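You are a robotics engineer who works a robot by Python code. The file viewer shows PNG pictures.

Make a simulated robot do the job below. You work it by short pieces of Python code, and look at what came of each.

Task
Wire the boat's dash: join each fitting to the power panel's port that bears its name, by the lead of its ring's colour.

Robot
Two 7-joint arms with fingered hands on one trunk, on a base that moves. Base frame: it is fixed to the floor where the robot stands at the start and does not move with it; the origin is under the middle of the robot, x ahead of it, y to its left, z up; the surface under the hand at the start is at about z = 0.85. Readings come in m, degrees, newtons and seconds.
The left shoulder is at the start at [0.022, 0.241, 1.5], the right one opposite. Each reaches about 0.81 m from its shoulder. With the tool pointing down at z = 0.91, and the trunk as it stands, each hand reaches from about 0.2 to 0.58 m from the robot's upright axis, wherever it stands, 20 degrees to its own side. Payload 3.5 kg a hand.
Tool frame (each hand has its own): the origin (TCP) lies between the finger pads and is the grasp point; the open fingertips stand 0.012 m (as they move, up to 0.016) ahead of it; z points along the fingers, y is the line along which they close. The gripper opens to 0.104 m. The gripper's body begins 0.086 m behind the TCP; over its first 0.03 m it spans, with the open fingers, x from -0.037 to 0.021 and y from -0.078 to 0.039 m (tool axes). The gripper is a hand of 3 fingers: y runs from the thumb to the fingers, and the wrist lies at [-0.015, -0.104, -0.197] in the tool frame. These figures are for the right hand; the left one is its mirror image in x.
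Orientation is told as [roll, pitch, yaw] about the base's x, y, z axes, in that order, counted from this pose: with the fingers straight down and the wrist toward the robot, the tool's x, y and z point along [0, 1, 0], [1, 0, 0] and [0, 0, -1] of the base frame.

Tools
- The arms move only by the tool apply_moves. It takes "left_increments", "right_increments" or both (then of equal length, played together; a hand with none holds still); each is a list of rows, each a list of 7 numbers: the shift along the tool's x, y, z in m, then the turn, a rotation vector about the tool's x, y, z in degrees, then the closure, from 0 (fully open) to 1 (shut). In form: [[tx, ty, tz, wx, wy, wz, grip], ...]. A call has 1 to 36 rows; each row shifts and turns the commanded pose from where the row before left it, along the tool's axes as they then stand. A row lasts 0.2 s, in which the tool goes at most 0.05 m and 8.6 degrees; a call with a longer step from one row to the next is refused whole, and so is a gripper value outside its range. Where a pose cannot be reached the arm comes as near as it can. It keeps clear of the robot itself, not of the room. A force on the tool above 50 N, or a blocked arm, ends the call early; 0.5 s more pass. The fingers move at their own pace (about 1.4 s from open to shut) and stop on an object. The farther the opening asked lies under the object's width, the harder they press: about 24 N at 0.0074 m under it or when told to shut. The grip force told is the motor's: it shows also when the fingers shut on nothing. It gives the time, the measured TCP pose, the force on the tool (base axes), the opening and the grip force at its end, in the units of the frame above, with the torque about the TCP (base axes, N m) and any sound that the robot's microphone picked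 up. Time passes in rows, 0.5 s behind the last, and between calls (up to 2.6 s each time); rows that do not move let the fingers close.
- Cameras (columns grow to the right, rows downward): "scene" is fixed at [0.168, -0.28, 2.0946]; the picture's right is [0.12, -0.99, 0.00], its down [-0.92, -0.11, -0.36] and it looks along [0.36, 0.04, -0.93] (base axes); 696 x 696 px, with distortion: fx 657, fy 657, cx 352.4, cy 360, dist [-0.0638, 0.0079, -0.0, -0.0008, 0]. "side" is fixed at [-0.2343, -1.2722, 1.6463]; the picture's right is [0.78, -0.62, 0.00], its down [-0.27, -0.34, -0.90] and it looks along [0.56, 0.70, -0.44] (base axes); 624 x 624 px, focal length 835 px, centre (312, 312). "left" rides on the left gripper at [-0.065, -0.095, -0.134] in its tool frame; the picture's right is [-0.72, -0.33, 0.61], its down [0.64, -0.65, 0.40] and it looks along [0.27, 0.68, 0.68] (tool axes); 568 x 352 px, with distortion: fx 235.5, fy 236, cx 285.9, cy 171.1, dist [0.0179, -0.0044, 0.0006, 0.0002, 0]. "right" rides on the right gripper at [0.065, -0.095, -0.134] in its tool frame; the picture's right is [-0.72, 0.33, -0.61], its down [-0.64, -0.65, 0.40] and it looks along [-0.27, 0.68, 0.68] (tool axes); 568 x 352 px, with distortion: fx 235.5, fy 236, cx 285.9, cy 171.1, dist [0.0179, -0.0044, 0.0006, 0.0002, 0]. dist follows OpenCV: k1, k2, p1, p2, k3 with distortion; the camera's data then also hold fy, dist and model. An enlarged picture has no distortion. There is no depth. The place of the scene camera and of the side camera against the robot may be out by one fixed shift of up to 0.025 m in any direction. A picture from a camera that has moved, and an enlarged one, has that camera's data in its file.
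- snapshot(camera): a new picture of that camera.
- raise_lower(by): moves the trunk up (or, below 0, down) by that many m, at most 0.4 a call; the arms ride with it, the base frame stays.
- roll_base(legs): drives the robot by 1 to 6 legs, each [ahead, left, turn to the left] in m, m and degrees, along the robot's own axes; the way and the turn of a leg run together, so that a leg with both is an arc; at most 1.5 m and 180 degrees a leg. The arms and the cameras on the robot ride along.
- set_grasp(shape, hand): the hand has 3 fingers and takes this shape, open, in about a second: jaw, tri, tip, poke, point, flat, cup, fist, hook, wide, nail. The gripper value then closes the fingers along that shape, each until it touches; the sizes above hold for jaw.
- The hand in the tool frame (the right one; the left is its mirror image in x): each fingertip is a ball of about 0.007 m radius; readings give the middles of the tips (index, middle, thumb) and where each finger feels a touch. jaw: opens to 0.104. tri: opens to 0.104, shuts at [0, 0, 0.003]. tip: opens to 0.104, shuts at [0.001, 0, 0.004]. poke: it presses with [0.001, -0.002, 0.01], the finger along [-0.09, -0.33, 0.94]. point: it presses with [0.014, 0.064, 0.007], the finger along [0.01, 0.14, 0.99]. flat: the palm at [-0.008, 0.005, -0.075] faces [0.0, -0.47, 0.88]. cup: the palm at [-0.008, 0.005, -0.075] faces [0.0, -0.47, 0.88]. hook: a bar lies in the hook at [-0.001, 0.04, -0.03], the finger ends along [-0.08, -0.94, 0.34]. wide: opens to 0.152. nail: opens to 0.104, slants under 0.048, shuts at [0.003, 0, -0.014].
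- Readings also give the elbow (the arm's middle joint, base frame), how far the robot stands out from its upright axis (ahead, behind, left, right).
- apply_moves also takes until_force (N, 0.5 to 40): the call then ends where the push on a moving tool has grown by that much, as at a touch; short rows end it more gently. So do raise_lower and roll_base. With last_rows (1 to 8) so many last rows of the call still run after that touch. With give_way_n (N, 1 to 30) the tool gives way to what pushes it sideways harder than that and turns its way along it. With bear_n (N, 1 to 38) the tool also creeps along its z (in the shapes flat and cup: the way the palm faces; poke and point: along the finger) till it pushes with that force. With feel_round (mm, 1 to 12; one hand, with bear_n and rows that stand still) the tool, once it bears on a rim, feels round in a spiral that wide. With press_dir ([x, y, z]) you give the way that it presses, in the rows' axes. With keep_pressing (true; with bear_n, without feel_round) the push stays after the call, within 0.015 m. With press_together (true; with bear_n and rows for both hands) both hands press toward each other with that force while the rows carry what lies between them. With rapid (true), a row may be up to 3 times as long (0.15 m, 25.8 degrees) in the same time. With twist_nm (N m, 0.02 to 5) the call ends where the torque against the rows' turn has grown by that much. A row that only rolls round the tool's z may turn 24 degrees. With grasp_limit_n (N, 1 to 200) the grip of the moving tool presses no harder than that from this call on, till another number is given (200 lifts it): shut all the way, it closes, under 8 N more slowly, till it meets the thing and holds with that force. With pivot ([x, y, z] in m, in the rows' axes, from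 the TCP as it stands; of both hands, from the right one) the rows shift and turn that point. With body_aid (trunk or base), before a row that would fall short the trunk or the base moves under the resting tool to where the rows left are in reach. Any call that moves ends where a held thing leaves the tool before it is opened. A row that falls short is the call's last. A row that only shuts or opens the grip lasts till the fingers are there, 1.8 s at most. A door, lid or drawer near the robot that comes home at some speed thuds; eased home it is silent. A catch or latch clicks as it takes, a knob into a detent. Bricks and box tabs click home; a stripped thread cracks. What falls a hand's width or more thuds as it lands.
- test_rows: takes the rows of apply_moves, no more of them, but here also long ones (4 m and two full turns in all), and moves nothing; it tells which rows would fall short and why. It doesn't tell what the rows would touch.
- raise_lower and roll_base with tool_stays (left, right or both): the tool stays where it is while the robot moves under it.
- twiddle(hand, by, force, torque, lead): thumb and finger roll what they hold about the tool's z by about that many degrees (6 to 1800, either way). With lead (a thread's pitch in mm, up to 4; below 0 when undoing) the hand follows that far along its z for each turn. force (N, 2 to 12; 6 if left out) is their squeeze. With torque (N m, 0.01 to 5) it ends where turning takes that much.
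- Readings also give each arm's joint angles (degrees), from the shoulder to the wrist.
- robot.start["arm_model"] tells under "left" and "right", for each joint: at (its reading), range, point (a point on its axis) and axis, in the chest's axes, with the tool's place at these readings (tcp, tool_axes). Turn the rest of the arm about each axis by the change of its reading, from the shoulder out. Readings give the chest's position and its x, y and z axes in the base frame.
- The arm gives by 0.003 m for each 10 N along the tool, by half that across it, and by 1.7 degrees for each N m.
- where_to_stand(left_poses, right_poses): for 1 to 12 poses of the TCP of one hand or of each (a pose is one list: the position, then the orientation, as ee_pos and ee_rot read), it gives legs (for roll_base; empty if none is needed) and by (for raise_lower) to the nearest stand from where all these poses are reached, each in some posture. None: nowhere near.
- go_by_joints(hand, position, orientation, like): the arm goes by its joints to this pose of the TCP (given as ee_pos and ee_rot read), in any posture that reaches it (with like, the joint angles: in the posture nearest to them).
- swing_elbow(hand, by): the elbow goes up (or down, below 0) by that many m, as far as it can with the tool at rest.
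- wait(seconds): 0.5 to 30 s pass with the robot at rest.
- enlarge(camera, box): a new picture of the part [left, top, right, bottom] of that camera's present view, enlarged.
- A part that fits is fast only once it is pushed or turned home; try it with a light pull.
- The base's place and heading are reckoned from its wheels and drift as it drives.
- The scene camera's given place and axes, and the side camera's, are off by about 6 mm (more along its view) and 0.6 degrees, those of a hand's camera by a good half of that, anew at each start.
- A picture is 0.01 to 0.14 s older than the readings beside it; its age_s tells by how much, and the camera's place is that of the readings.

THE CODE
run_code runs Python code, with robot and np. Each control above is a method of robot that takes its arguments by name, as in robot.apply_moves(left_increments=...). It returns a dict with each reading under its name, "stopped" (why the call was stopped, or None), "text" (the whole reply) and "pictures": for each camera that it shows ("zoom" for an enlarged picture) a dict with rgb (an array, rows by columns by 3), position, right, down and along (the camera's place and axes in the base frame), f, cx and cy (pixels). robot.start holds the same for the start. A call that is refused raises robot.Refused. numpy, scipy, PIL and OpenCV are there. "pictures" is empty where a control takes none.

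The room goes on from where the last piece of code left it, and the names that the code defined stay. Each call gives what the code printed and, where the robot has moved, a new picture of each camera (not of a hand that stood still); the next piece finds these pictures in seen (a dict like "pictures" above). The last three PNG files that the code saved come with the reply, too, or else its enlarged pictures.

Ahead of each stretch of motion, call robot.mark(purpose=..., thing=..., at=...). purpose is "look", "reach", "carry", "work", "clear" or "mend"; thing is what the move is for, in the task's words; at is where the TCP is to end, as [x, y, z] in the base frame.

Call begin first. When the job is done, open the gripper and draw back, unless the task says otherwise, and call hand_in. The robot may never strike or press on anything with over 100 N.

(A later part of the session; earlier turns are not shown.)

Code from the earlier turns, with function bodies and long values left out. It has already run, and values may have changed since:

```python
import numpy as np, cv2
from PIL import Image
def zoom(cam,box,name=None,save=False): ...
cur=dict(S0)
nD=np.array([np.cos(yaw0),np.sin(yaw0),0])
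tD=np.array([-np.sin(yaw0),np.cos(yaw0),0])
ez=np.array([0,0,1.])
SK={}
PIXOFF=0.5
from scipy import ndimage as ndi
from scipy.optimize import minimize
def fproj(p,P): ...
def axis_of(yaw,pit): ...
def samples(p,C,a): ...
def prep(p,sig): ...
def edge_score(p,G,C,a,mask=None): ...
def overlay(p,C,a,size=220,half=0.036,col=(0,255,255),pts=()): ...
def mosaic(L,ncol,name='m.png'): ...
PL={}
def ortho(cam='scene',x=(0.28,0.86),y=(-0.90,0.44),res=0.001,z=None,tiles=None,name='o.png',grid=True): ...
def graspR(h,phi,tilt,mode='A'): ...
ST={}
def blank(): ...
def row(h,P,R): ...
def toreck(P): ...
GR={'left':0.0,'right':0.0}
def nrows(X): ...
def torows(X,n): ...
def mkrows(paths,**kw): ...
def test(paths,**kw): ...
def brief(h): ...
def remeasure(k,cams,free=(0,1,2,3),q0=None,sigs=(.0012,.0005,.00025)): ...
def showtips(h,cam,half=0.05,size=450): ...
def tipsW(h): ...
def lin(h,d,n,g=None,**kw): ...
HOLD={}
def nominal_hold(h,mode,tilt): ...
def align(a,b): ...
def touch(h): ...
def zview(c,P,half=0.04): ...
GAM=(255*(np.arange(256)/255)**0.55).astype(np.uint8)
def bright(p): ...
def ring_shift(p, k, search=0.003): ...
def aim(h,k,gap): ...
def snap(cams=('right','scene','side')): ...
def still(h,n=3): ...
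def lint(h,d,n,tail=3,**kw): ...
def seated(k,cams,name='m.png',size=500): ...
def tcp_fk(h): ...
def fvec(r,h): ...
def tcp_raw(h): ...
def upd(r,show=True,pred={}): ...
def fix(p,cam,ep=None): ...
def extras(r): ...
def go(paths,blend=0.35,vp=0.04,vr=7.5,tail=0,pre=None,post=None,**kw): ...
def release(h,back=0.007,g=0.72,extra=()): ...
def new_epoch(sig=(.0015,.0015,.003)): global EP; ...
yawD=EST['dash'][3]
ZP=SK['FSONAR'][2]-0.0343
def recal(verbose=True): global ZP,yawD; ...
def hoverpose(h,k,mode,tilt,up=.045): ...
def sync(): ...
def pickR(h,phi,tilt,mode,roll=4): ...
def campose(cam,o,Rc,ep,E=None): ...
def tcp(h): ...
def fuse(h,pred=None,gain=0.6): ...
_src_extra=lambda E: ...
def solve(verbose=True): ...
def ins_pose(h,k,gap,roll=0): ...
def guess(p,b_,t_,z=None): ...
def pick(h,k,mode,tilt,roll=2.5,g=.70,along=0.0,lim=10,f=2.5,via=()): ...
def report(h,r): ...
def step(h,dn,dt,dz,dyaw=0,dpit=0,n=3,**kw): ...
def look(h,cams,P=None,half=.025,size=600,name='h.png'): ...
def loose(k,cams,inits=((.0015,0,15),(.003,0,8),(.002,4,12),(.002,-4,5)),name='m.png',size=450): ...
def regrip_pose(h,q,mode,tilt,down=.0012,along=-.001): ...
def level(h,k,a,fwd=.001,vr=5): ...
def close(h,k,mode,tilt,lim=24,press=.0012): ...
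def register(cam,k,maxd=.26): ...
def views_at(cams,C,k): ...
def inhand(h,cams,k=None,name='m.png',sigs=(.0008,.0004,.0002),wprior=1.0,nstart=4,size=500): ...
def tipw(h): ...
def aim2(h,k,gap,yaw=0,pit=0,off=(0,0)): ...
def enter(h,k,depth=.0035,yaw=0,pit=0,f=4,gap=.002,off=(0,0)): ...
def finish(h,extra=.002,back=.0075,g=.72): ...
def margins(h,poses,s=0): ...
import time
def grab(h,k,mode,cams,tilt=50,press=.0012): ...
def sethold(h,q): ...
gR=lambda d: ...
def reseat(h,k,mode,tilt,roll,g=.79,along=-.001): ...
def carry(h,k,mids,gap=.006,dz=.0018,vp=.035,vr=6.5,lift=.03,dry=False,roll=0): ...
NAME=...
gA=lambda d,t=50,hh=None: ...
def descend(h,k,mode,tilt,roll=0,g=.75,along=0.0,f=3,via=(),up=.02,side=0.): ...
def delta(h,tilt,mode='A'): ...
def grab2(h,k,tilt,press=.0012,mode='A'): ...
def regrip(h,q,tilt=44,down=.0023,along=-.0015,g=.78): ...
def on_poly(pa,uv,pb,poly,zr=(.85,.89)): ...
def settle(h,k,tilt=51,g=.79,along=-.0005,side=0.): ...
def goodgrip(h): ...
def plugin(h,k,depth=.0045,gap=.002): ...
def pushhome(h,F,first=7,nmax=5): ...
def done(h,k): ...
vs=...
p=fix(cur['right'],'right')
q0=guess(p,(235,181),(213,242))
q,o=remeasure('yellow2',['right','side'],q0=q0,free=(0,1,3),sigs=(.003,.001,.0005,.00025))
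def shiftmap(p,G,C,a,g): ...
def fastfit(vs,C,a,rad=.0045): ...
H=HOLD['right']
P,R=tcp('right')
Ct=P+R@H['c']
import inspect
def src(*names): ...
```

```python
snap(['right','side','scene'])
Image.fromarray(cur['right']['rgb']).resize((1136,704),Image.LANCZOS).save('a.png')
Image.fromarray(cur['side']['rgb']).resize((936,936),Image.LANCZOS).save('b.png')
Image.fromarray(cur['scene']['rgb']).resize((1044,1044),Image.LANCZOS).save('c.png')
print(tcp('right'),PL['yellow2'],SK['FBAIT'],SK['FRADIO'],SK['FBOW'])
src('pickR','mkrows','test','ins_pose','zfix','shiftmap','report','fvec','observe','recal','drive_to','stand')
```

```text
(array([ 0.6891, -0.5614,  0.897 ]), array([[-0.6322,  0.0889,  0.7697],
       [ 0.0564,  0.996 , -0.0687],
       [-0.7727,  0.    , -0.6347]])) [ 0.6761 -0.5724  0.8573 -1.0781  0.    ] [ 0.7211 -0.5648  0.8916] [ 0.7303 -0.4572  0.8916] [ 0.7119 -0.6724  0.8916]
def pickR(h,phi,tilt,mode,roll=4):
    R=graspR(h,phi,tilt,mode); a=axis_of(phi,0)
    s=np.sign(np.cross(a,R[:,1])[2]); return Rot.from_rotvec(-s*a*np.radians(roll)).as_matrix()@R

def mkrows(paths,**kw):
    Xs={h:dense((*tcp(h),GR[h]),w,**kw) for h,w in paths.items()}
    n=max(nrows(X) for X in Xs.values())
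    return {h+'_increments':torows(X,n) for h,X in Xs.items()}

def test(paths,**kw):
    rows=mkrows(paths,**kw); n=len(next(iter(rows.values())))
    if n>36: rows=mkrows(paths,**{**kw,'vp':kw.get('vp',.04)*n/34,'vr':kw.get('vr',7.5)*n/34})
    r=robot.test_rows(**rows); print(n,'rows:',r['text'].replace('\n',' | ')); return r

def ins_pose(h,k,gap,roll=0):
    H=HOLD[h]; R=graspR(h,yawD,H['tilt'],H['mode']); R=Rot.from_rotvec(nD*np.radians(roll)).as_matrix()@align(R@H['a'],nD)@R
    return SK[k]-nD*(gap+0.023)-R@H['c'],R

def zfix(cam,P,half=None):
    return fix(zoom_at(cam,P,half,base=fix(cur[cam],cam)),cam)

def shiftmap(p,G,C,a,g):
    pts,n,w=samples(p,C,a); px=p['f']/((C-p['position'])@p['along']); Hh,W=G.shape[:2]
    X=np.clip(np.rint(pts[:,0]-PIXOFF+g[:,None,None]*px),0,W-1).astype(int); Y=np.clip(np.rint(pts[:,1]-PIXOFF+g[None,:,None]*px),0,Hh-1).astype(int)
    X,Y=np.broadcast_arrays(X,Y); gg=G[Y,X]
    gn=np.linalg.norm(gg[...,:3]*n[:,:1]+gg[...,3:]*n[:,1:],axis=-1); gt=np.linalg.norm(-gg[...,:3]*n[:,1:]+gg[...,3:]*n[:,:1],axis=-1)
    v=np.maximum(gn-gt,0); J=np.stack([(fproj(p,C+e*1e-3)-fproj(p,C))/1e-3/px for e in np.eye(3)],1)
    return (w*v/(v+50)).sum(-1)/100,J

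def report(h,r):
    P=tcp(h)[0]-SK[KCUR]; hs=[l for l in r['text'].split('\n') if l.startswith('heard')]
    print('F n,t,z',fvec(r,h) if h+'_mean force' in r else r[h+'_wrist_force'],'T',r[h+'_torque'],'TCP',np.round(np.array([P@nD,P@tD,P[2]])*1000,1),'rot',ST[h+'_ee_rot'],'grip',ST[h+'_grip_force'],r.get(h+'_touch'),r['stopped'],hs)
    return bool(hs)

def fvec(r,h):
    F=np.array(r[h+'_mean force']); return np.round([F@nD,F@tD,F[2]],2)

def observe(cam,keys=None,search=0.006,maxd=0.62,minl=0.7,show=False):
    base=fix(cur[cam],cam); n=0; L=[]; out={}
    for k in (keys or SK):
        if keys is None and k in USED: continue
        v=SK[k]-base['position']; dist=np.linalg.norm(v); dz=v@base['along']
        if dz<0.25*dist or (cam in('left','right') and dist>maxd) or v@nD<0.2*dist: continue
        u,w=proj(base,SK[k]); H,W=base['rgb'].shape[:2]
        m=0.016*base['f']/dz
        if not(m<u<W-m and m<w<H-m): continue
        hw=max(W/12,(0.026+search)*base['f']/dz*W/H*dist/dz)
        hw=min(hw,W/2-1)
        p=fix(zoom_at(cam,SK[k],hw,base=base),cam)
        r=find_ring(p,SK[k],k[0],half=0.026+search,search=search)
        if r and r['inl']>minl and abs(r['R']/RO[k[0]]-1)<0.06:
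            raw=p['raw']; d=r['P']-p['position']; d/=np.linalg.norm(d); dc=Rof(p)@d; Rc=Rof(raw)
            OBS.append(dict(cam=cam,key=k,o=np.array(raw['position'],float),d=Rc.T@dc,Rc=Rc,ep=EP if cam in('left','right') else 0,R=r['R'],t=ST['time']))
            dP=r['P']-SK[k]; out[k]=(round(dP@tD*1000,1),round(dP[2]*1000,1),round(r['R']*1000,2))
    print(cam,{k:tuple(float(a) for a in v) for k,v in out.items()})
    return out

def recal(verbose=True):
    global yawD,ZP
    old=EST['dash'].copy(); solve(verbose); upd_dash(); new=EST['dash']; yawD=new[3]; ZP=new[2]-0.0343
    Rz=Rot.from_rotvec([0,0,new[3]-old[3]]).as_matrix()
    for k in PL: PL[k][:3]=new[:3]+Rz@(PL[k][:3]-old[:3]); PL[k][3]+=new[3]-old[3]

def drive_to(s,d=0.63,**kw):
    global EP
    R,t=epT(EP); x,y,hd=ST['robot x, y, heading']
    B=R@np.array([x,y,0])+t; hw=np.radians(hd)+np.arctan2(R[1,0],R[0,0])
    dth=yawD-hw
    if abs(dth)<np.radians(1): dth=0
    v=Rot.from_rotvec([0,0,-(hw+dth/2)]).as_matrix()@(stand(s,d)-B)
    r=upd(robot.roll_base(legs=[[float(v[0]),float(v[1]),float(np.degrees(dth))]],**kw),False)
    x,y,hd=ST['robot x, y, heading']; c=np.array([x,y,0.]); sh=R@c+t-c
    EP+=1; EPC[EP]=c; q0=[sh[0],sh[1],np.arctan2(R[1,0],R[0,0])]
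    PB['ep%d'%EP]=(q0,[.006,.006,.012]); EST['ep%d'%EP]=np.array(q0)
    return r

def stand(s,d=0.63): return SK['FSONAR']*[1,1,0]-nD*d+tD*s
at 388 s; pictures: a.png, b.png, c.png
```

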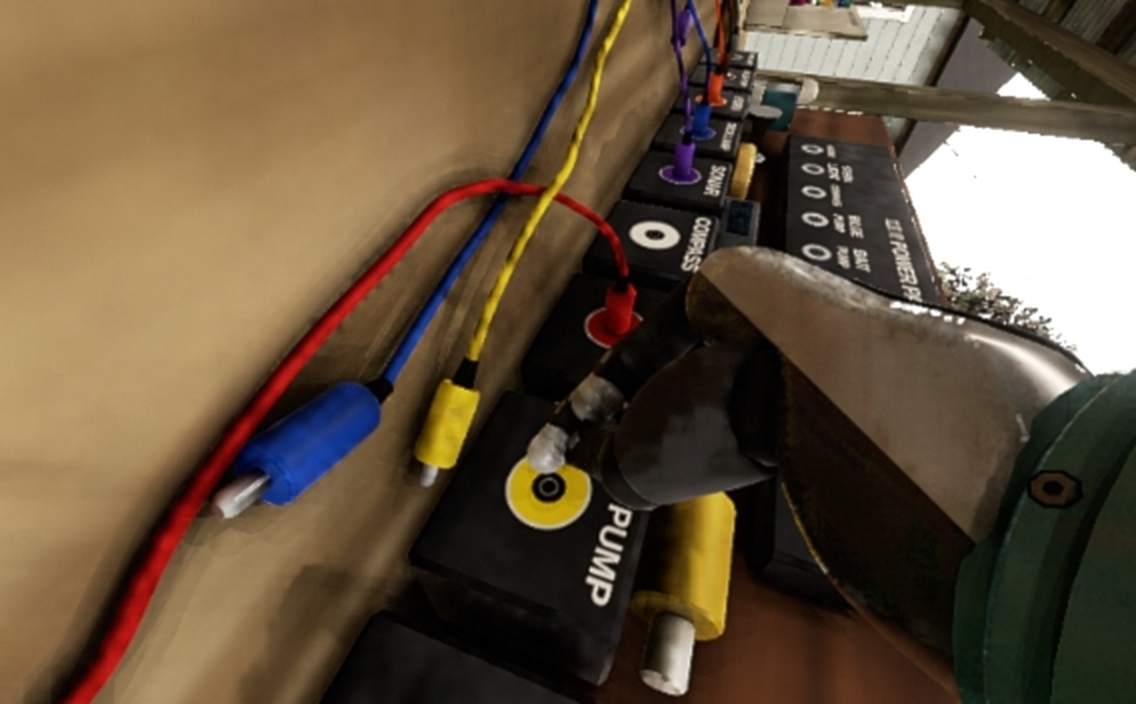

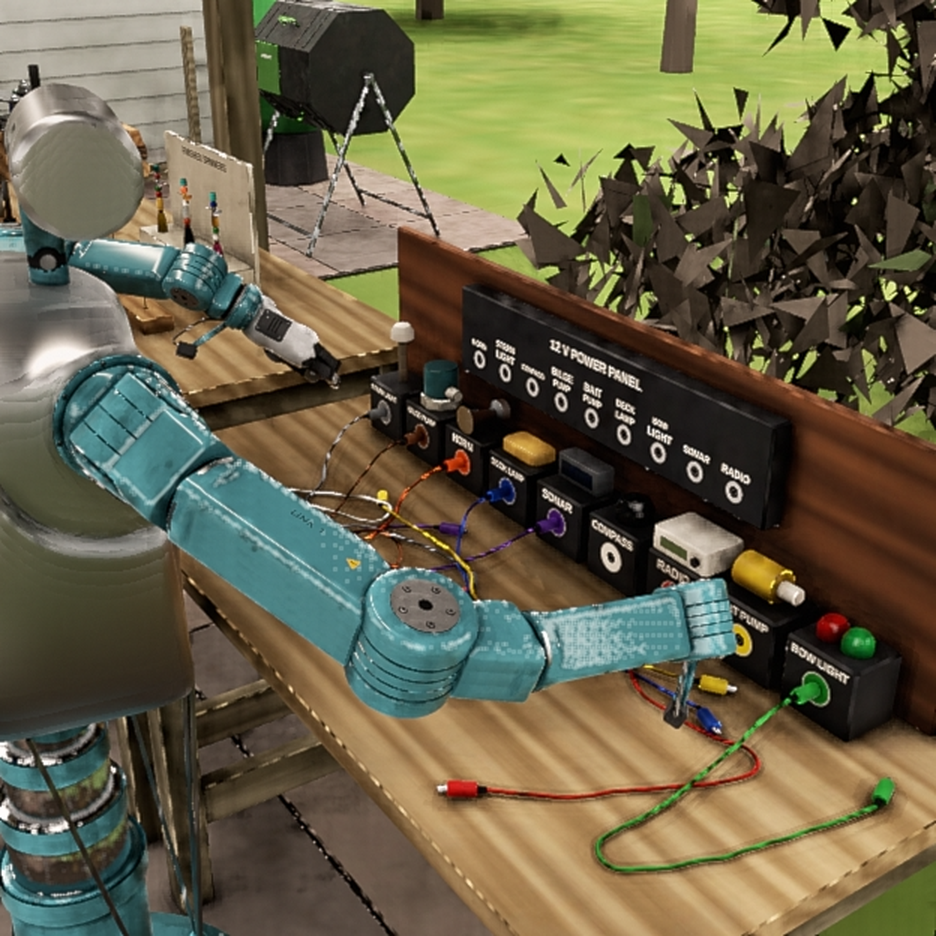

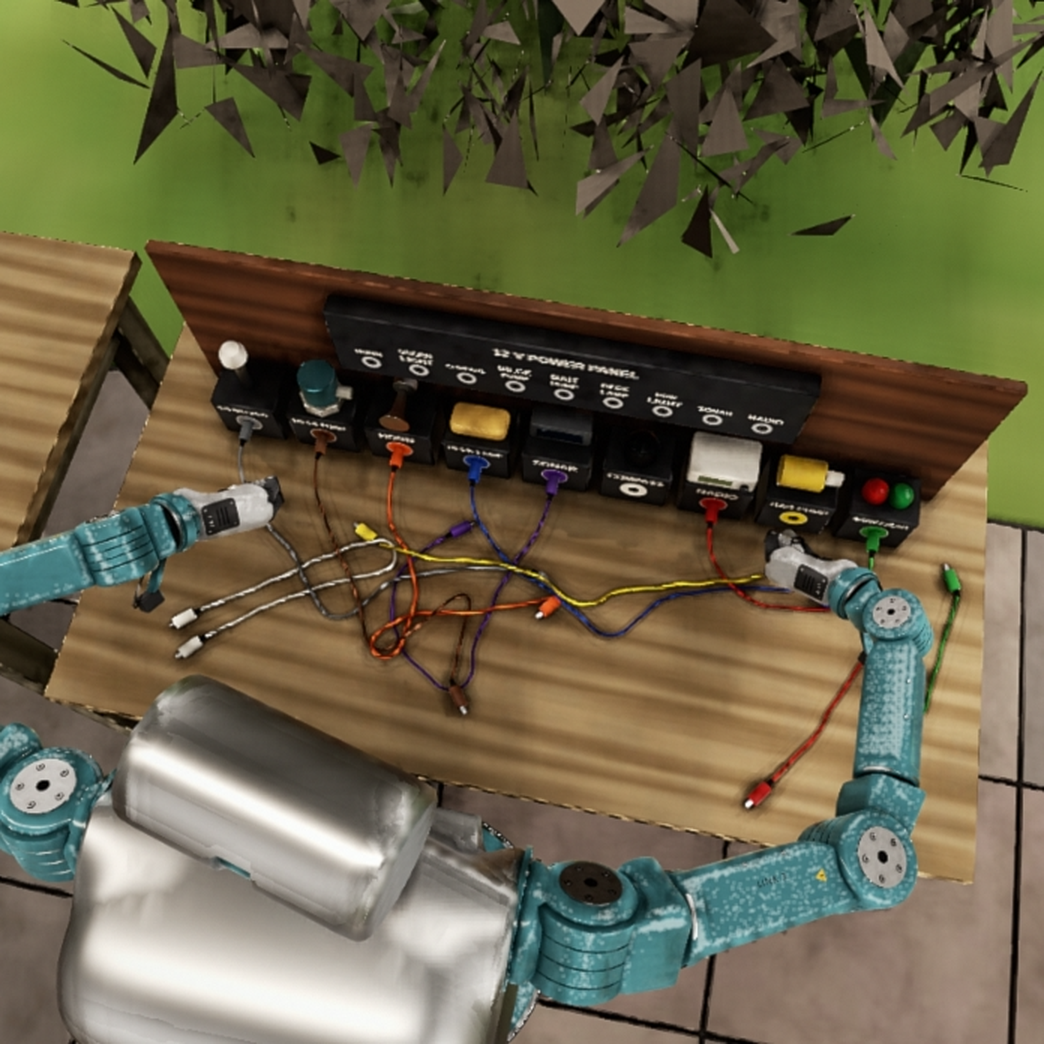

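```python
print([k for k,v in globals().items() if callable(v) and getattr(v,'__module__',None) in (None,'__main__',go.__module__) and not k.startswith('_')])
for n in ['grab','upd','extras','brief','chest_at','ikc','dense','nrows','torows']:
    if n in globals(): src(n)
print(ST['right_fingertips'],ST['left_fingertips'])
q=PL['yellow2']; print(margins('right',[(q[:3]+ez*.003,graspR('right',q[3],51,'A'))],.115))
```

```text
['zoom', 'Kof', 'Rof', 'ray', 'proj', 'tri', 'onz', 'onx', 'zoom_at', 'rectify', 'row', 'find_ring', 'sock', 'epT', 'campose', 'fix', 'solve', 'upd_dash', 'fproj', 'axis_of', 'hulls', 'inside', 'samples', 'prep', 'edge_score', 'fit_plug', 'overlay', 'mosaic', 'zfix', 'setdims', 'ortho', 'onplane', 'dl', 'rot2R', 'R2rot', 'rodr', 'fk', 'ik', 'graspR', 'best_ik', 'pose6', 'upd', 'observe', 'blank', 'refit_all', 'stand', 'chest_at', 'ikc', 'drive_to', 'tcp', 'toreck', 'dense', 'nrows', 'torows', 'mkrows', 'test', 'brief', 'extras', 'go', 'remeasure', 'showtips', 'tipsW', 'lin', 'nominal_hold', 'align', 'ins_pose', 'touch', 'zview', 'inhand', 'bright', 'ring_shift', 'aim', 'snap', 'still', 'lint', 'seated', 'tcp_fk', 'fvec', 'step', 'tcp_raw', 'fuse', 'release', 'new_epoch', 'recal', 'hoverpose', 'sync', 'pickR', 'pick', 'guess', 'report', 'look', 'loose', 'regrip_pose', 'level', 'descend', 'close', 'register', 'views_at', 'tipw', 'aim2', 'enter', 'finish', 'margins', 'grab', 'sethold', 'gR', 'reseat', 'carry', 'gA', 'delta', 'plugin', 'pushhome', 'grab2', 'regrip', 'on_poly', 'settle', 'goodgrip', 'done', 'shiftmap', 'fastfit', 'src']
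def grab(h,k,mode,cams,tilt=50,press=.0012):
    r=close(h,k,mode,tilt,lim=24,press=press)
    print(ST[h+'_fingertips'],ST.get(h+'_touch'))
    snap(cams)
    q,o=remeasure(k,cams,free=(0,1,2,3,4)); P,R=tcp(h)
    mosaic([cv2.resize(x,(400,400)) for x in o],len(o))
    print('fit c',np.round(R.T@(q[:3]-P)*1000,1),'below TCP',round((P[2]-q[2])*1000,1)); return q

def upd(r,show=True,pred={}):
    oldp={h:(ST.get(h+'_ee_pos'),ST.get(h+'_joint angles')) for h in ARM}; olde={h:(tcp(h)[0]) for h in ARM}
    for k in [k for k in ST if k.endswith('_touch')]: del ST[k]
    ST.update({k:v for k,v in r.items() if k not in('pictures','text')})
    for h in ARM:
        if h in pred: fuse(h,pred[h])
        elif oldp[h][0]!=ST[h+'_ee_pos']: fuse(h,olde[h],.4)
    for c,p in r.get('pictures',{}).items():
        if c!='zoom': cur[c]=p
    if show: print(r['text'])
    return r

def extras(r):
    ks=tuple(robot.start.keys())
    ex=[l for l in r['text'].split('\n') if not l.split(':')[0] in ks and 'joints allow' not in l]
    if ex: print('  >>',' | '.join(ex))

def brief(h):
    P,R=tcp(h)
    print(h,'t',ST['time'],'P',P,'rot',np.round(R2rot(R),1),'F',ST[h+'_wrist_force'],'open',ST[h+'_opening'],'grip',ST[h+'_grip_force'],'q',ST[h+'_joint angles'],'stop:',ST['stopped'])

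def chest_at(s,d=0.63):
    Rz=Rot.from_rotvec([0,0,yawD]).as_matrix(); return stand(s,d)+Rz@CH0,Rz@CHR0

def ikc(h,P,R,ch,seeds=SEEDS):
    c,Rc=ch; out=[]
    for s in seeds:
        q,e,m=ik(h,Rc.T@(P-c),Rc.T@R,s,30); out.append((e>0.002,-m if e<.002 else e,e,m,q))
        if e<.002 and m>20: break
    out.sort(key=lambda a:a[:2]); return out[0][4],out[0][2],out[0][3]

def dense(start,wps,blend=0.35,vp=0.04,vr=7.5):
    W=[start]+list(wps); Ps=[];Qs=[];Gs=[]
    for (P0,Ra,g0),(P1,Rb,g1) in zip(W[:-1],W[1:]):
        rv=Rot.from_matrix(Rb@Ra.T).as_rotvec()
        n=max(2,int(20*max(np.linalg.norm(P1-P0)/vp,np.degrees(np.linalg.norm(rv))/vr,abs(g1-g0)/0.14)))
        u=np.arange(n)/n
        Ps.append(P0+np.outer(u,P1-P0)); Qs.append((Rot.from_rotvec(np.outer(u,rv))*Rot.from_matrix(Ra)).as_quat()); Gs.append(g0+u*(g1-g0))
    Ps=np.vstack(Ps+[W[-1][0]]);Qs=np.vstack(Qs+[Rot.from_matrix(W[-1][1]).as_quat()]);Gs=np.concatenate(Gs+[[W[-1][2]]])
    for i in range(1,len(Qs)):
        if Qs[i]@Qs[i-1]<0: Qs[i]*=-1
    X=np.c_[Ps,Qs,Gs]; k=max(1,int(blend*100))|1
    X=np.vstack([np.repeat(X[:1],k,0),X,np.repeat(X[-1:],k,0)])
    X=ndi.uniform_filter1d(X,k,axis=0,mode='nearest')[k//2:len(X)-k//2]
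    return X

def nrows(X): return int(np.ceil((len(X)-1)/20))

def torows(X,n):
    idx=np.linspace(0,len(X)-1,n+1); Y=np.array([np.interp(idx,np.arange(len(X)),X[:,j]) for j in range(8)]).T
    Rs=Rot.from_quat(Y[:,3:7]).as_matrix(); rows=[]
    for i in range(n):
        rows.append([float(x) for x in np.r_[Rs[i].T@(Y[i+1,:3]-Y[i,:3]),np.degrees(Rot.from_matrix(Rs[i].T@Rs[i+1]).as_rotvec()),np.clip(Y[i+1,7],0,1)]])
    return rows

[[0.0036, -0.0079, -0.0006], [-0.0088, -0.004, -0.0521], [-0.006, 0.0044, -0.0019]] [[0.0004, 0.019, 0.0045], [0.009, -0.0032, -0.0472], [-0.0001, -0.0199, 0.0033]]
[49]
at 388 s; pictures: none, as the robot has not moved
```

```python
h='right';k='yellow2';KCUR='FBAIT'
q,o=remeasure(k,['right','side']); PL[k]=q
R=gA(np.degrees(q[3]),51); G=q[:3]
robot.mark(purpose='mend',thing=NAME[KCUR]+': pick the slipped plug up again',at=toreck(G))
r=descend(h,k,'A',51,g=.79,along=-.0005,via=[(np.array([.668,-.562,.893]),gA(-35,51),.8)],up=.018)
q2,o2=remeasure(k,['right'],free=(0,1,3))
P,R=tcp(h); print('plug in tool',np.round(R.T@(q2[:3]-P)*1000,1))
mosaic(o+o2,3)
```

```text
yellow2 ['right', 'side'] [ 0.6734 -0.5747  0.8596] [-60.1   0. ] score 0.45 moved mm [-2.8 -2.3  2.3]
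right t 390.9 P [ 0.6723 -0.5709  0.8641] rot [-50.8  -0.2  29.9] F [-0.9, -0.1, 0.5] open 0.0202 grip 0.1 q [30.1, 58.6, -37.0, 98.2, 9.6, -42.0, -1.7] stop: None
   err mm [-0.2  1.  -0.6] deg [ 0.27 -0.07  0.03] 10 rows; elbow [0.247, -0.5702, 1.0455]
  >> right_touch: [-, -, [0.0028, -0.0224, 0.0118]] | stopped in row 6 (right hand): the force on the tool changed by as much as was asked; the commanded pose now lies on the row's line, as far along as the tool got
right t 392.6 P [ 0.6731 -0.572   0.8608] rot [-50.8   0.   30.2] F [0.3, -0.6, 1.5] open 0.0225 grip 0.2 q [29.9, 58.3, -37.0, 97.4, 9.3, -41.3, -1.8] stop: stopped in row 6 (right hand): the force on the tool changed by as much as was asked; the commanded pose now lies on the row's line, as far along as the tool got
TCP over table mm 11.0 tips [[0.0002, 0.0181, 0.0039], [-0.0092, -0.0033, -0.0473], [-0.0001, -0.0181, 0.0024]]
yellow2 ['right'] [ 0.6717 -0.5742  0.8596] [-65.5   0. ] score 0.24 moved mm [-1.6  0.6  0. ]
plug in tool [ 0.2 -2.2  1.7]
at 393 s; pictures: scene, right, side, m.png
```

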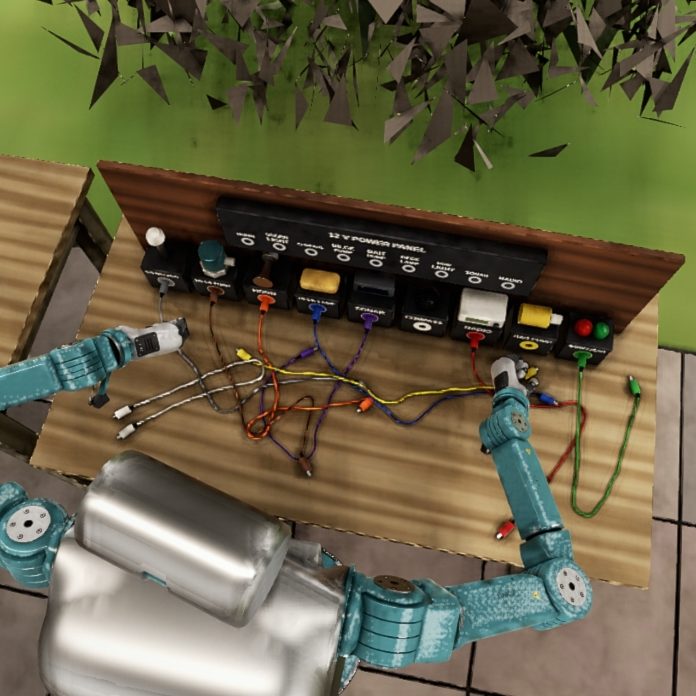

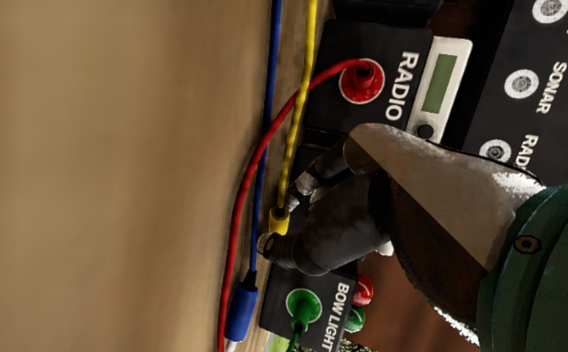

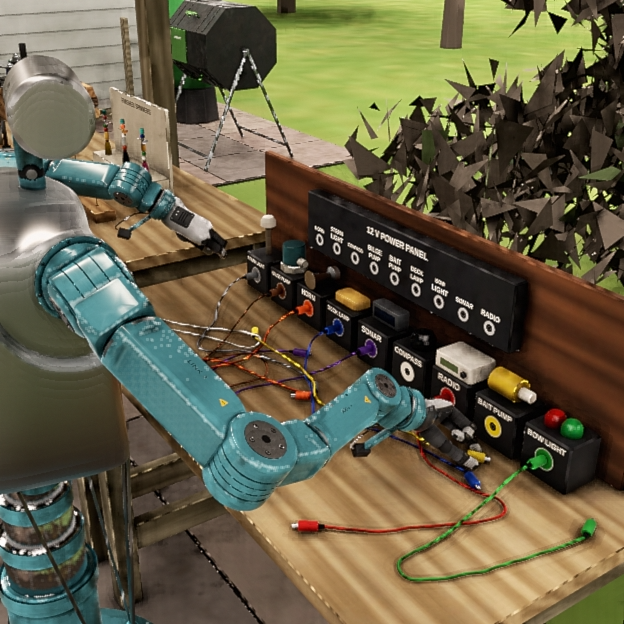

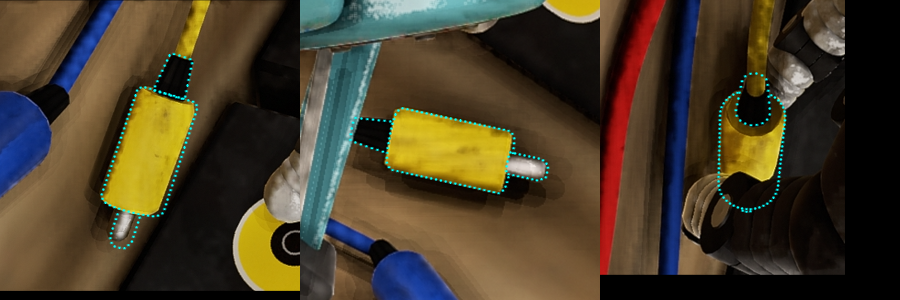

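```python
import time
def grab3(h,k,tilt,lim=12,press=.0012):
    q=PL[k]; C=np.r_[q[:2],ZP]; a=axis_of(q[3],0); P,R=tcp(h); d=R.T@(-ez*press)
    r=upd(robot.apply_moves(**{h+'_increments':[[*map(float,d),0,0,0,.82]]+[[0,0,0,0,0,0,1.]]*2},grasp_limit_n=lim),False); GR[h]=1.; extras(r); brief(h)
    nomhold(h,k,tilt); delta(h,tilt); print(ST[h+'_fingertips'],ST.get(h+'_touch'))
    t=ST.get(h+'_touch'); return bool(t) and t[0] is not None and t[2] is not None and ST[h+'_fingertips'][0][1]-ST[h+'_fingertips'][2][1]>.0205
def nomhold(h,k,tilt):
    q=PL[k]; C=np.r_[q[:2],ZP]; a=axis_of(q[3],0); P,R=tcp(h)
    at=R.T@a; at[1]=0; at/=np.linalg.norm(at); dn=R.T@(-ez); c=at*((C-P)@a)+dn*.003; c[1]=-.0004
    HOLD[h]=dict(c=c,a=at,mode='A',tilt=tilt)
def cpath(h,K,mids,gap=.006,dz=.0015,lift=.03):
    Pi,Ri=ins_pose(h,K,gap,0); Pi=Pi+ez*dz; P,R=tcp(h); H=HOLD[h]
    return ([(P+ez*lift,R,1.)] if lift else [])+[(np.array(m[0]),graspR(h,np.radians(m[1]),m[2] if len(m)>2 else H['tilt'],'A'),1.) for m in mids]+[(Pi-nD*.012+ez*.004,Ri,1.),(Pi,Ri,1.)]
def quick(h,K,cams,rad=.0045):
    P,R=tcp(h); H=HOLD[h]; C=P+R@H['c']; a=R@H['a']; vs=[]
    for c in cams:
        v=zview(c,C+a*.008)
        if c in('left','right'):
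            v,sh,s=ring_shift(v,K,.003); print(' reg',c,np.round(sh*1000,1),round(s,2))
        vs.append(bright(v))
    q,s=fastfit(vs,C,a,rad); d=q[:3]+axis_of(*q[3:])*.023-SK[K]
    print('fit %.3f'%s,'tip-socket',np.round(np.array([d@nD,d@tD,d[2]])*1000,1),'yaw,pitch off',np.round(np.degrees([q[3]-yawD,q[4]]),1),'shift',np.round((q[:3]-C)*1000,1),'below TCP',round((P[2]-q[2])*1000,1))
    globals()['LASTQ']=(vs,q); return q,s,np.linalg.norm(q[:3]-C)
def showq(name='m.png',size=450):
    vs,q=LASTQ; mosaic([overlay(v,q[:3],axis_of(*q[3:]),size=size,half=.045,pts=[SK[KCUR]]) for v in vs],len(vs),name)
def pushhome2(h,F,first=6.5,nmax=5):
    sg=1 if h=='left' else -1; F=np.array(F,float)
    for i in range(nmax):
        dn=first if i==0 else float(np.clip((13.5+F[0])*.8,0,4))
        dt=float(np.clip(F[1]*.6,-1.3,1.3))+sg*.05*dn*(i==0); dz=float(np.clip(F[2]*.5,-1.2,1.2))+.04*dn*(i==0)
        r=step(h,dn,dt,dz,n=max(2,int(np.ceil(dn/1.4))),grasp_limit_n=24)
        if 'heard: snap' in r['text']: ST['Fn']=fvec(r,h)[0] if h+'_mean force' in r else -9; return True
        if r['stopped']: return False
        F=np.array(fvec(r,h)); f=ST[h+'_fingertips']
        if F[0]>-3 or abs(f[0][0]-f[2][0])>.006: return False
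        if F[0]<-13 and np.hypot(F[1],F[2])<.9: return False
    return False
def plugin2(h,K,depth=.0045,gap=.002):
    sg=1 if h=='right' else -1
    robot.mark(purpose='work',thing=NAME[K]+': push it home',at=toreck(aim2(h,K,-.009)[0]))
    r=enter(h,K,depth,yaw=sg*.7,pit=0,gap=gap,f=5); delta(h,HOLD[h]['tilt'])
    if r['stopped'] or h+'_mean force' not in r: return False
    F=np.array(fvec(r,h))
    if F[0]<-4.2: print('entry force high'); return False
    return pushhome2(h,F)
def job(h,k,K,mids,cams,tilt=51,lim=12,lift=.03,vp=.035,vr=7,dz=.0015,dry=False):
    global KCUR
    KCUR=K; nomhold(h,k,tilt); rt=test({h:cpath(h,K,mids,dz=dz,lift=lift)},vp=vp,vr=vr)
    if dry or 'every row is in reach' not in rt['text']: return 'unreach'
    if not grab3(h,k,tilt,lim): return 'nogrip'
    path=cpath(h,K,mids,dz=dz,lift=lift)
    robot.mark(purpose='carry',thing=NAME[K],at=toreck(path[-1][0]))
    r=go({h:path},vp=vp,vr=vr,tail=1); print(ST[h+'_fingertips'],ST.get(h+'_touch')); delta(h,tilt)
    if r['stopped']: return 'stopped'
    t=ST.get(h+'_touch')
    if not(t and t[0] is not None and t[2] is not None): return 'lost'
    q,s,d=quick(h,K,cams)
    if s<.17 or d>.0062: showq(); return 'fit?'
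    sethold(h,q); ok=plugin2(h,K); 
    if ok: done(h,K)
    showq(); return 'done' if ok else 'notin'
PL['yellow2'][:2]=[.6722,-.5738]; PL['yellow2'][3]=np.radians(-61)
print(job('right','yellow2','FBAIT',[((.668,-.563,.893),-30)],['right','scene'],lift=.015))
```

```text
12 rows: every row is in reach | right fingertips at the last pose, as now bent (base frame): [[0.698, -0.544, 0.893], [0.662, -0.562, 0.932], [0.694, -0.58, 0.893]]
  >> left_mean force: [0.05, -0.16, -0.31] | right_mean force: [0.44, -0.16, 1.58] | right_touch: [[0.0014, 0.0104, 0.0059], -, [0.0012, -0.0089, 0.0018]]
right t 393.7 P [ 0.6733 -0.5722  0.8604] rot [-50.9  -0.3  30.1] F [0.8, 0.5, 1.4] open 0.0195 grip 5.7 q [30.0, 58.1, -37.1, 97.1, 9.2, -41.1, -1.9] stop: None
touch down 3.4 tips down 2.3
[[0.0014, 0.0136, 0.0038], [-0.0083, -0.0026, -0.054], [-0.0003, -0.0133, 0.002]] [[0.0014, 0.0104, 0.0059], None, [0.0012, -0.0089, 0.0018]]
  >> right_touch: [[0.0013, 0.0082, 0.0033], -, [0.0006, -0.0058, 0.0023]]
right t 396.8 P [ 0.6921 -0.5627  0.8936] rot [-50.9   0.3  84.8] F [-0.1, -0.1, -0.3] open 0.0169 grip 5.0 q [52.8, 64.2, -54.0, 66.0, 135.2, -46.4, -141.7] stop: None
   err mm [ 0.7 -0.8 -2.5] deg [-0.3   0.02 -0.32] 12 rows; elbow [0.278, -0.5869, 1.0986]
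[[0.0014, 0.0136, 0.0038], [-0.008, -0.0014, -0.0581], [-0.0003, -0.0133, 0.002]] [[0.0013, 0.0082, 0.0033], None, [0.0006, -0.0058, 0.0023]]
touch down 2.5 tips down 2.3
 reg right [-0.3  0.3 -0.3] 0.17
fit 0.301 tip-socket [-5.7  0.3  0.3] yaw,pitch off [-2.9 -0.6] shift [-0.2  2.3  1.6] below TCP 1.4
F n,t,z [-4.32  1.21 -0.57] T [0.02, 0.0, 0.04] TCP [-21.9  -2.    2.5] rot [-51.2, 0.3, 88.6] grip 12.2 [[0.0007, 0.0089, 0.0035], None, [0.0005, -0.0076, 0.003]] None []
touch down 2.5 tips down 1.9
entry force high
notin
at 401 s; pictures: scene, right, side, m.png
```

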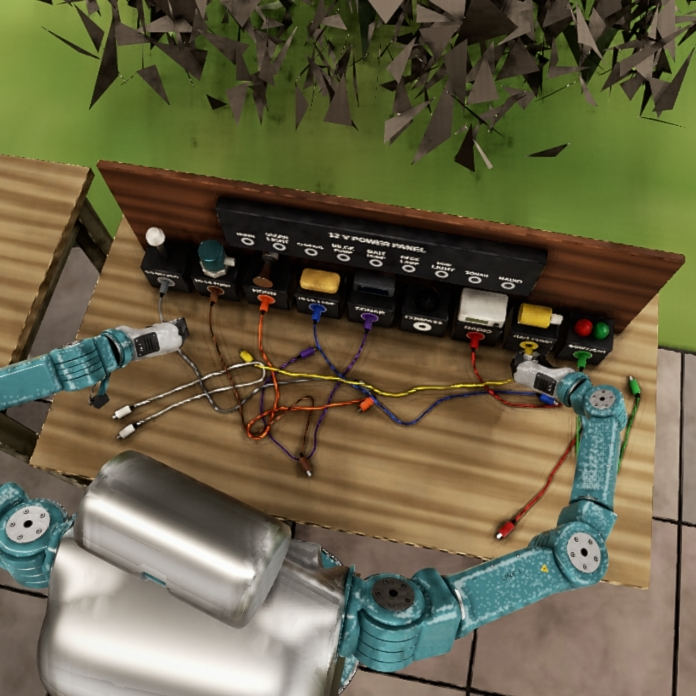

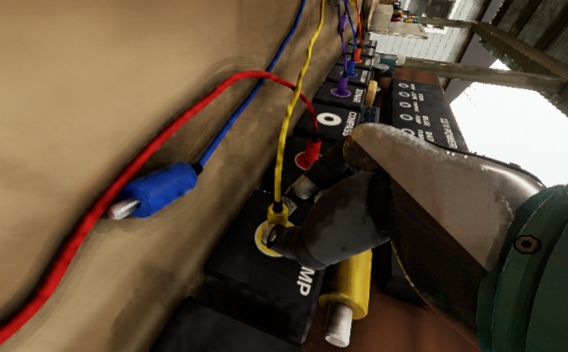

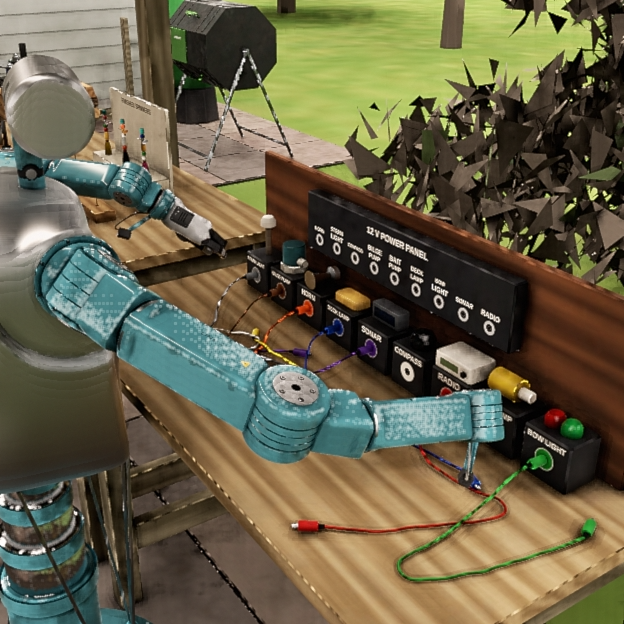

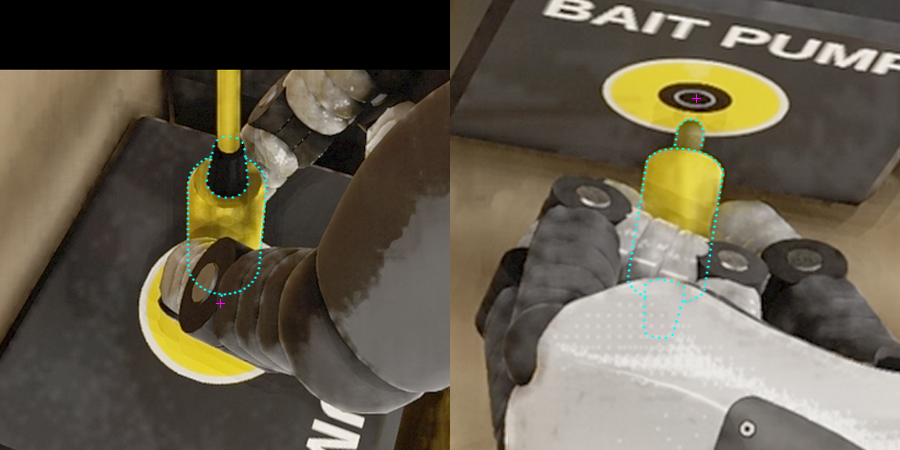

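```python
q,s,d=quick('right','FBAIT',['right','scene']); showq(size=600)
```

```text
reg right [-0.1  0.2  0.3] 0.19
fit 0.269 tip-socket [3.6 0.2 0.2] yaw,pitch off [0.  0.7] shift [ 2.2  0.2 -1.2] below TCP 2.6
at 401 s; pictures: m.png
```

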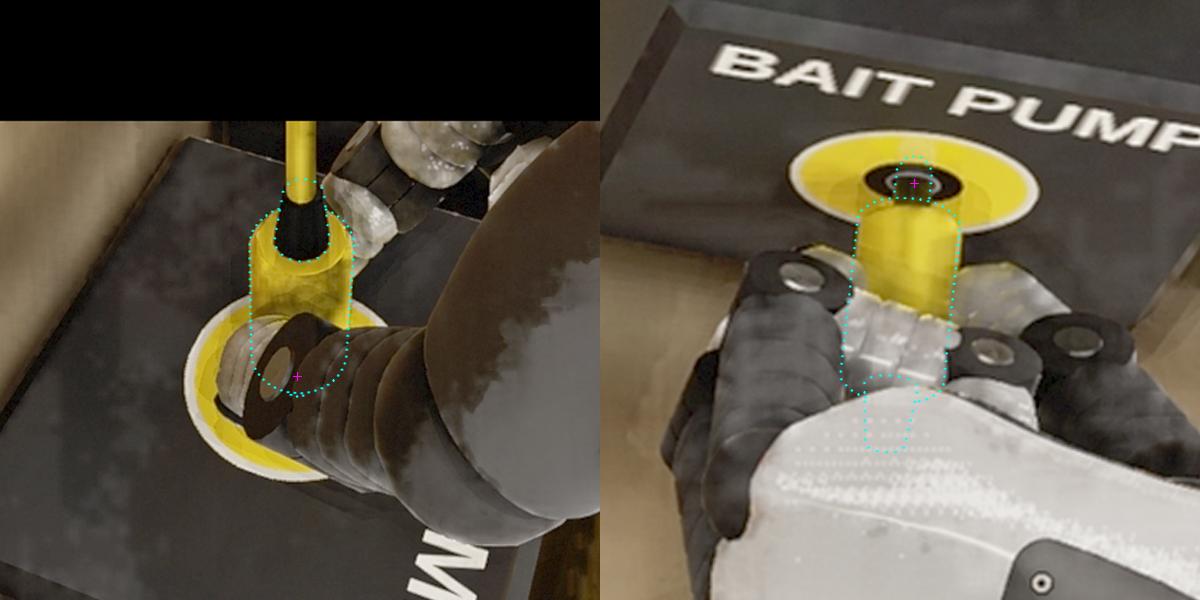

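```python
ok=pushhome2('right',[-4.3,1.2,-.57],first=6)
print(ok)
if ok: done('right','FBAIT')
vs=[bright(zview(c,SK['FBAIT']-nD*.01)) for c in ['right','scene']]
mosaic([cv2.resize(v['rgb'],(500,int(500*v['rgb'].shape[0]/v['rgb'].shape[1]))) if False else cv2.resize(v['rgb'],(500,500)) for v in vs],2)
```

```text
F n,t,z [-9.03  1.22 -0.54] T [0.0, 0.03, 0.01] TCP [-18.2  -2.6   2.2] rot [-51.0, 0.2, 88.6] grip 24.2 [[0.0008, 0.009, 0.0027], None, [0.0, -0.0061, 0.0019]] None []
F n,t,z [-9.28  0.14  0.06] T [-0.01, 0.02, 0.01] TCP [-14.   -1.9   2.1] rot [-51.0, 0.3, 88.5] grip 24.0 [[0.0008, 0.0084, 0.0033], None, [0.0008, -0.0066, 0.0017]] None []
F n,t,z [-12.54  -0.95   1.08] T [0.0, 0.01, -0.03] TCP [-13.3  -1.8   2.3] rot [-51.0, 0.3, 88.5] grip 24.3 [[0.0014, 0.0098, 0.0031], None, [0.0019, -0.0055, 0.0017]] None ['heard: snap']
True
right t 406.7 P [ 0.7069 -0.565   0.8939] rot [-51.3   0.2  88.5] F [0.7, 0.3, -0.5] open 0.0304 grip 0.0 q [56.3, 58.7, -52.6, 55.8, 133.6, -54.8, -146.3] stop: None
at 407 s; pictures: scene, right, side, m.png
```

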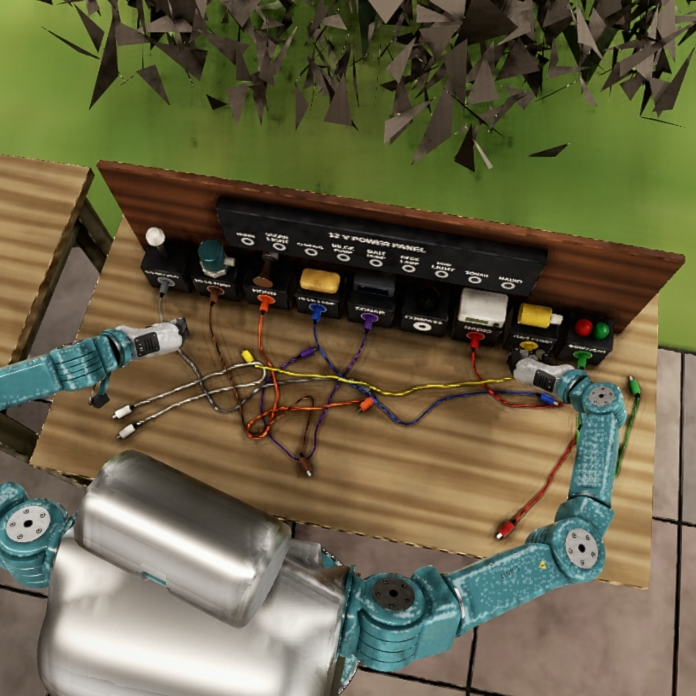

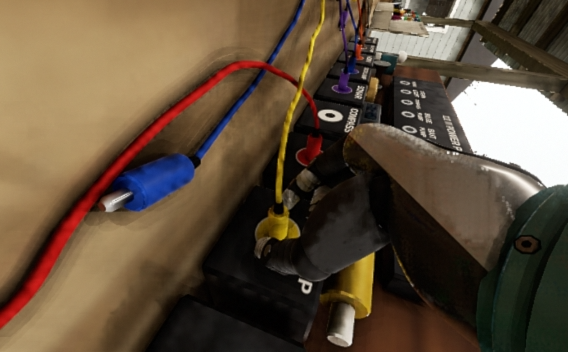

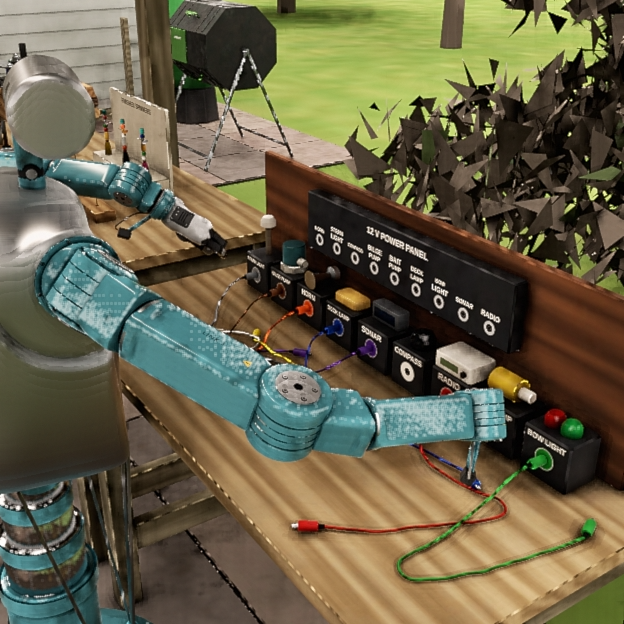

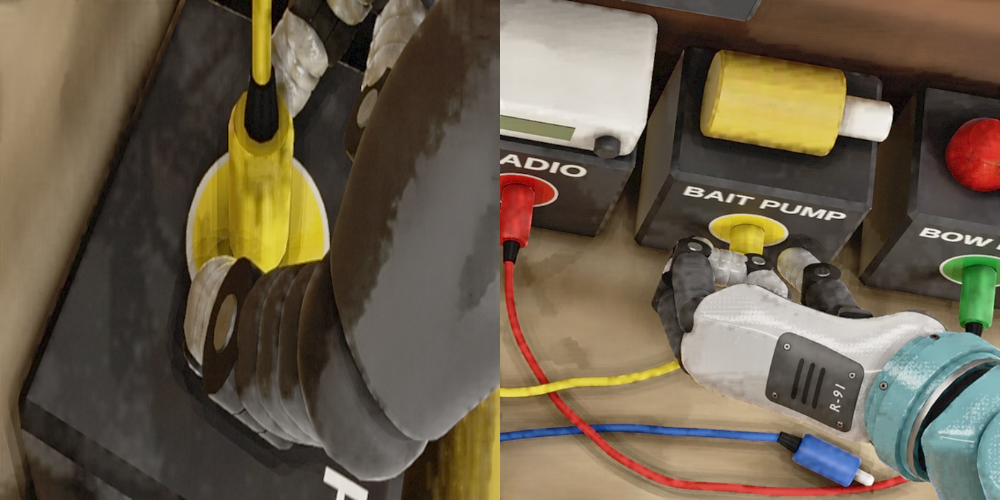

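```python
picks={'white1':(.51,.228,125),'white2':(.47,.21,130),'yellow1':(.655,.005,50),'purple1':(.671,-.122,-54),'grey2':(.61,-.245,-125),'orangeB':(.575,-.25,135),'brown1':(.44,-.15,205),'blue2':(.62,-.61,-115),'red2':(.362,-.535,139),'green2':(.67,-.79,20)}
SS=[.115,.05,0,-.06,-.12,-.18,-.25]
print('s',SS)
for hh in ['left','right']:
    for k,(x,y,d) in picks.items():
        if hh=='left' and y<-.4 or hh=='right' and y>.15: continue
        print(hh,k.ljust(8),[margins(hh,[(np.array([x,y,.86]),graspR(hh,np.radians(d),51,'A'))],s)[0] for s in SS])
    for K in ['FCOMPASS']+[k for k in SK if k[0]=='P']:
        print(hh,K.ljust(8),[margins(hh,[(SK[K]-nD*.013+ez*.002,graspR(hh,yawD,51,'A'))],s)[0] for s in SS])
```

```text
s [0.115, 0.05, 0, -0.06, -0.12, -0.18, -0.25]
left white1   [12, 17, 19, 23, 28, 35, 44]
left white2   [8, 13, 17, 20, 24, 30, 39]
left yellow1  [27, 30, 27, 26, 27, 31, 38]
left purple1  [49, 57, 57, 49, 41, 31, -2]
left grey2    [-87, -89, -158, -125, -105, -91, -108]
left orangeB  [-305, -249, -201, -142, -80, -39, 2]
left brown1   [-458, -429, -387, -285, -221, -161, -59]
left FCOMPASS [2, 18, 26, 37, 48, 52, 49]
left PHORN    [56, 57, 56, 34, 50, 52, 10]
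left PSTERN   [55, 56, 57, 55, 33, 50, 50]
left PCOMPASS [45, 56, 56, 57, 55, 32, 51]
left PBILGE   [34, 45, 54, 56, 57, 55, 35]
left PBAIT    [23, 35, 43, 53, 56, 57, 56]
left PDECK    [11, 23, 32, 43, 53, 56, 57]
left PBOW     [-100, 12, 21, 32, 43, 53, 56]
left PSONAR   [-196, -89, 8, 21, 32, 42, 54]
left PRADIO   [-297, -275, -160, 8, 20, 31, 44]
right yellow1  [31, 19, 3, -63, -159, -264, -342]
right purple1  [21, 11, 2, -161, -237, -402, -581]
right grey2    [2, -63, -186, -233, -294, -348, -396]
right orangeB  [-109, -121, -122, -182, -205, -254, -291]
right brown1   [-208, -268, -307, -348, -406, -468, -548]
right blue2    [31, 25, 22, 19, 16, 12, 6]
right red2     [10, 1, -63, -154, -237, -278, -151]
right green2   [-158, -111, -83, -51, -16, 36, 56]
right FCOMPASS [29, 43, 51, 53, 44, 33, 22]
right PHORN    [21, 5, -198, -232, -305, -383, -486]
right PSTERN   [31, 20, 8, -143, -165, -301, -396]
right PCOMPASS [42, 30, 21, 9, -147, -181, -315]
right PBILGE   [52, 41, 32, 21, 9, -123, -169]
right PBAIT    [56, 52, 43, 33, 22, 10, -190]
right PDECK    [57, 56, 54, 44, 33, 22, 8]
right PBOW     [54, 57, 56, 54, 44, 33, 21]
right PSONAR   [31, 54, 57, 56, 54, 44, 32]
right PRADIO   [49, 30, 56, 57, 56, 55, 43]
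at 407 s; pictures: none, as the robot has not moved
```

```python
_=ortho(x=(.40,.76),y=(-.36,.27),res=.0004,tiles=[[95,330,235,470],[190,320,310,440],[190,380,310,500],[270,330,390,450],[270,390,390,510]],name='o.png')
p=zoom('side',[160,290,340,470]); Image.fromarray(GAM[p['rgb']]).resize((1000,1000),Image.LANCZOS).save('a.png')
```

```text
at 407 s; pictures: o.png, a.png
```

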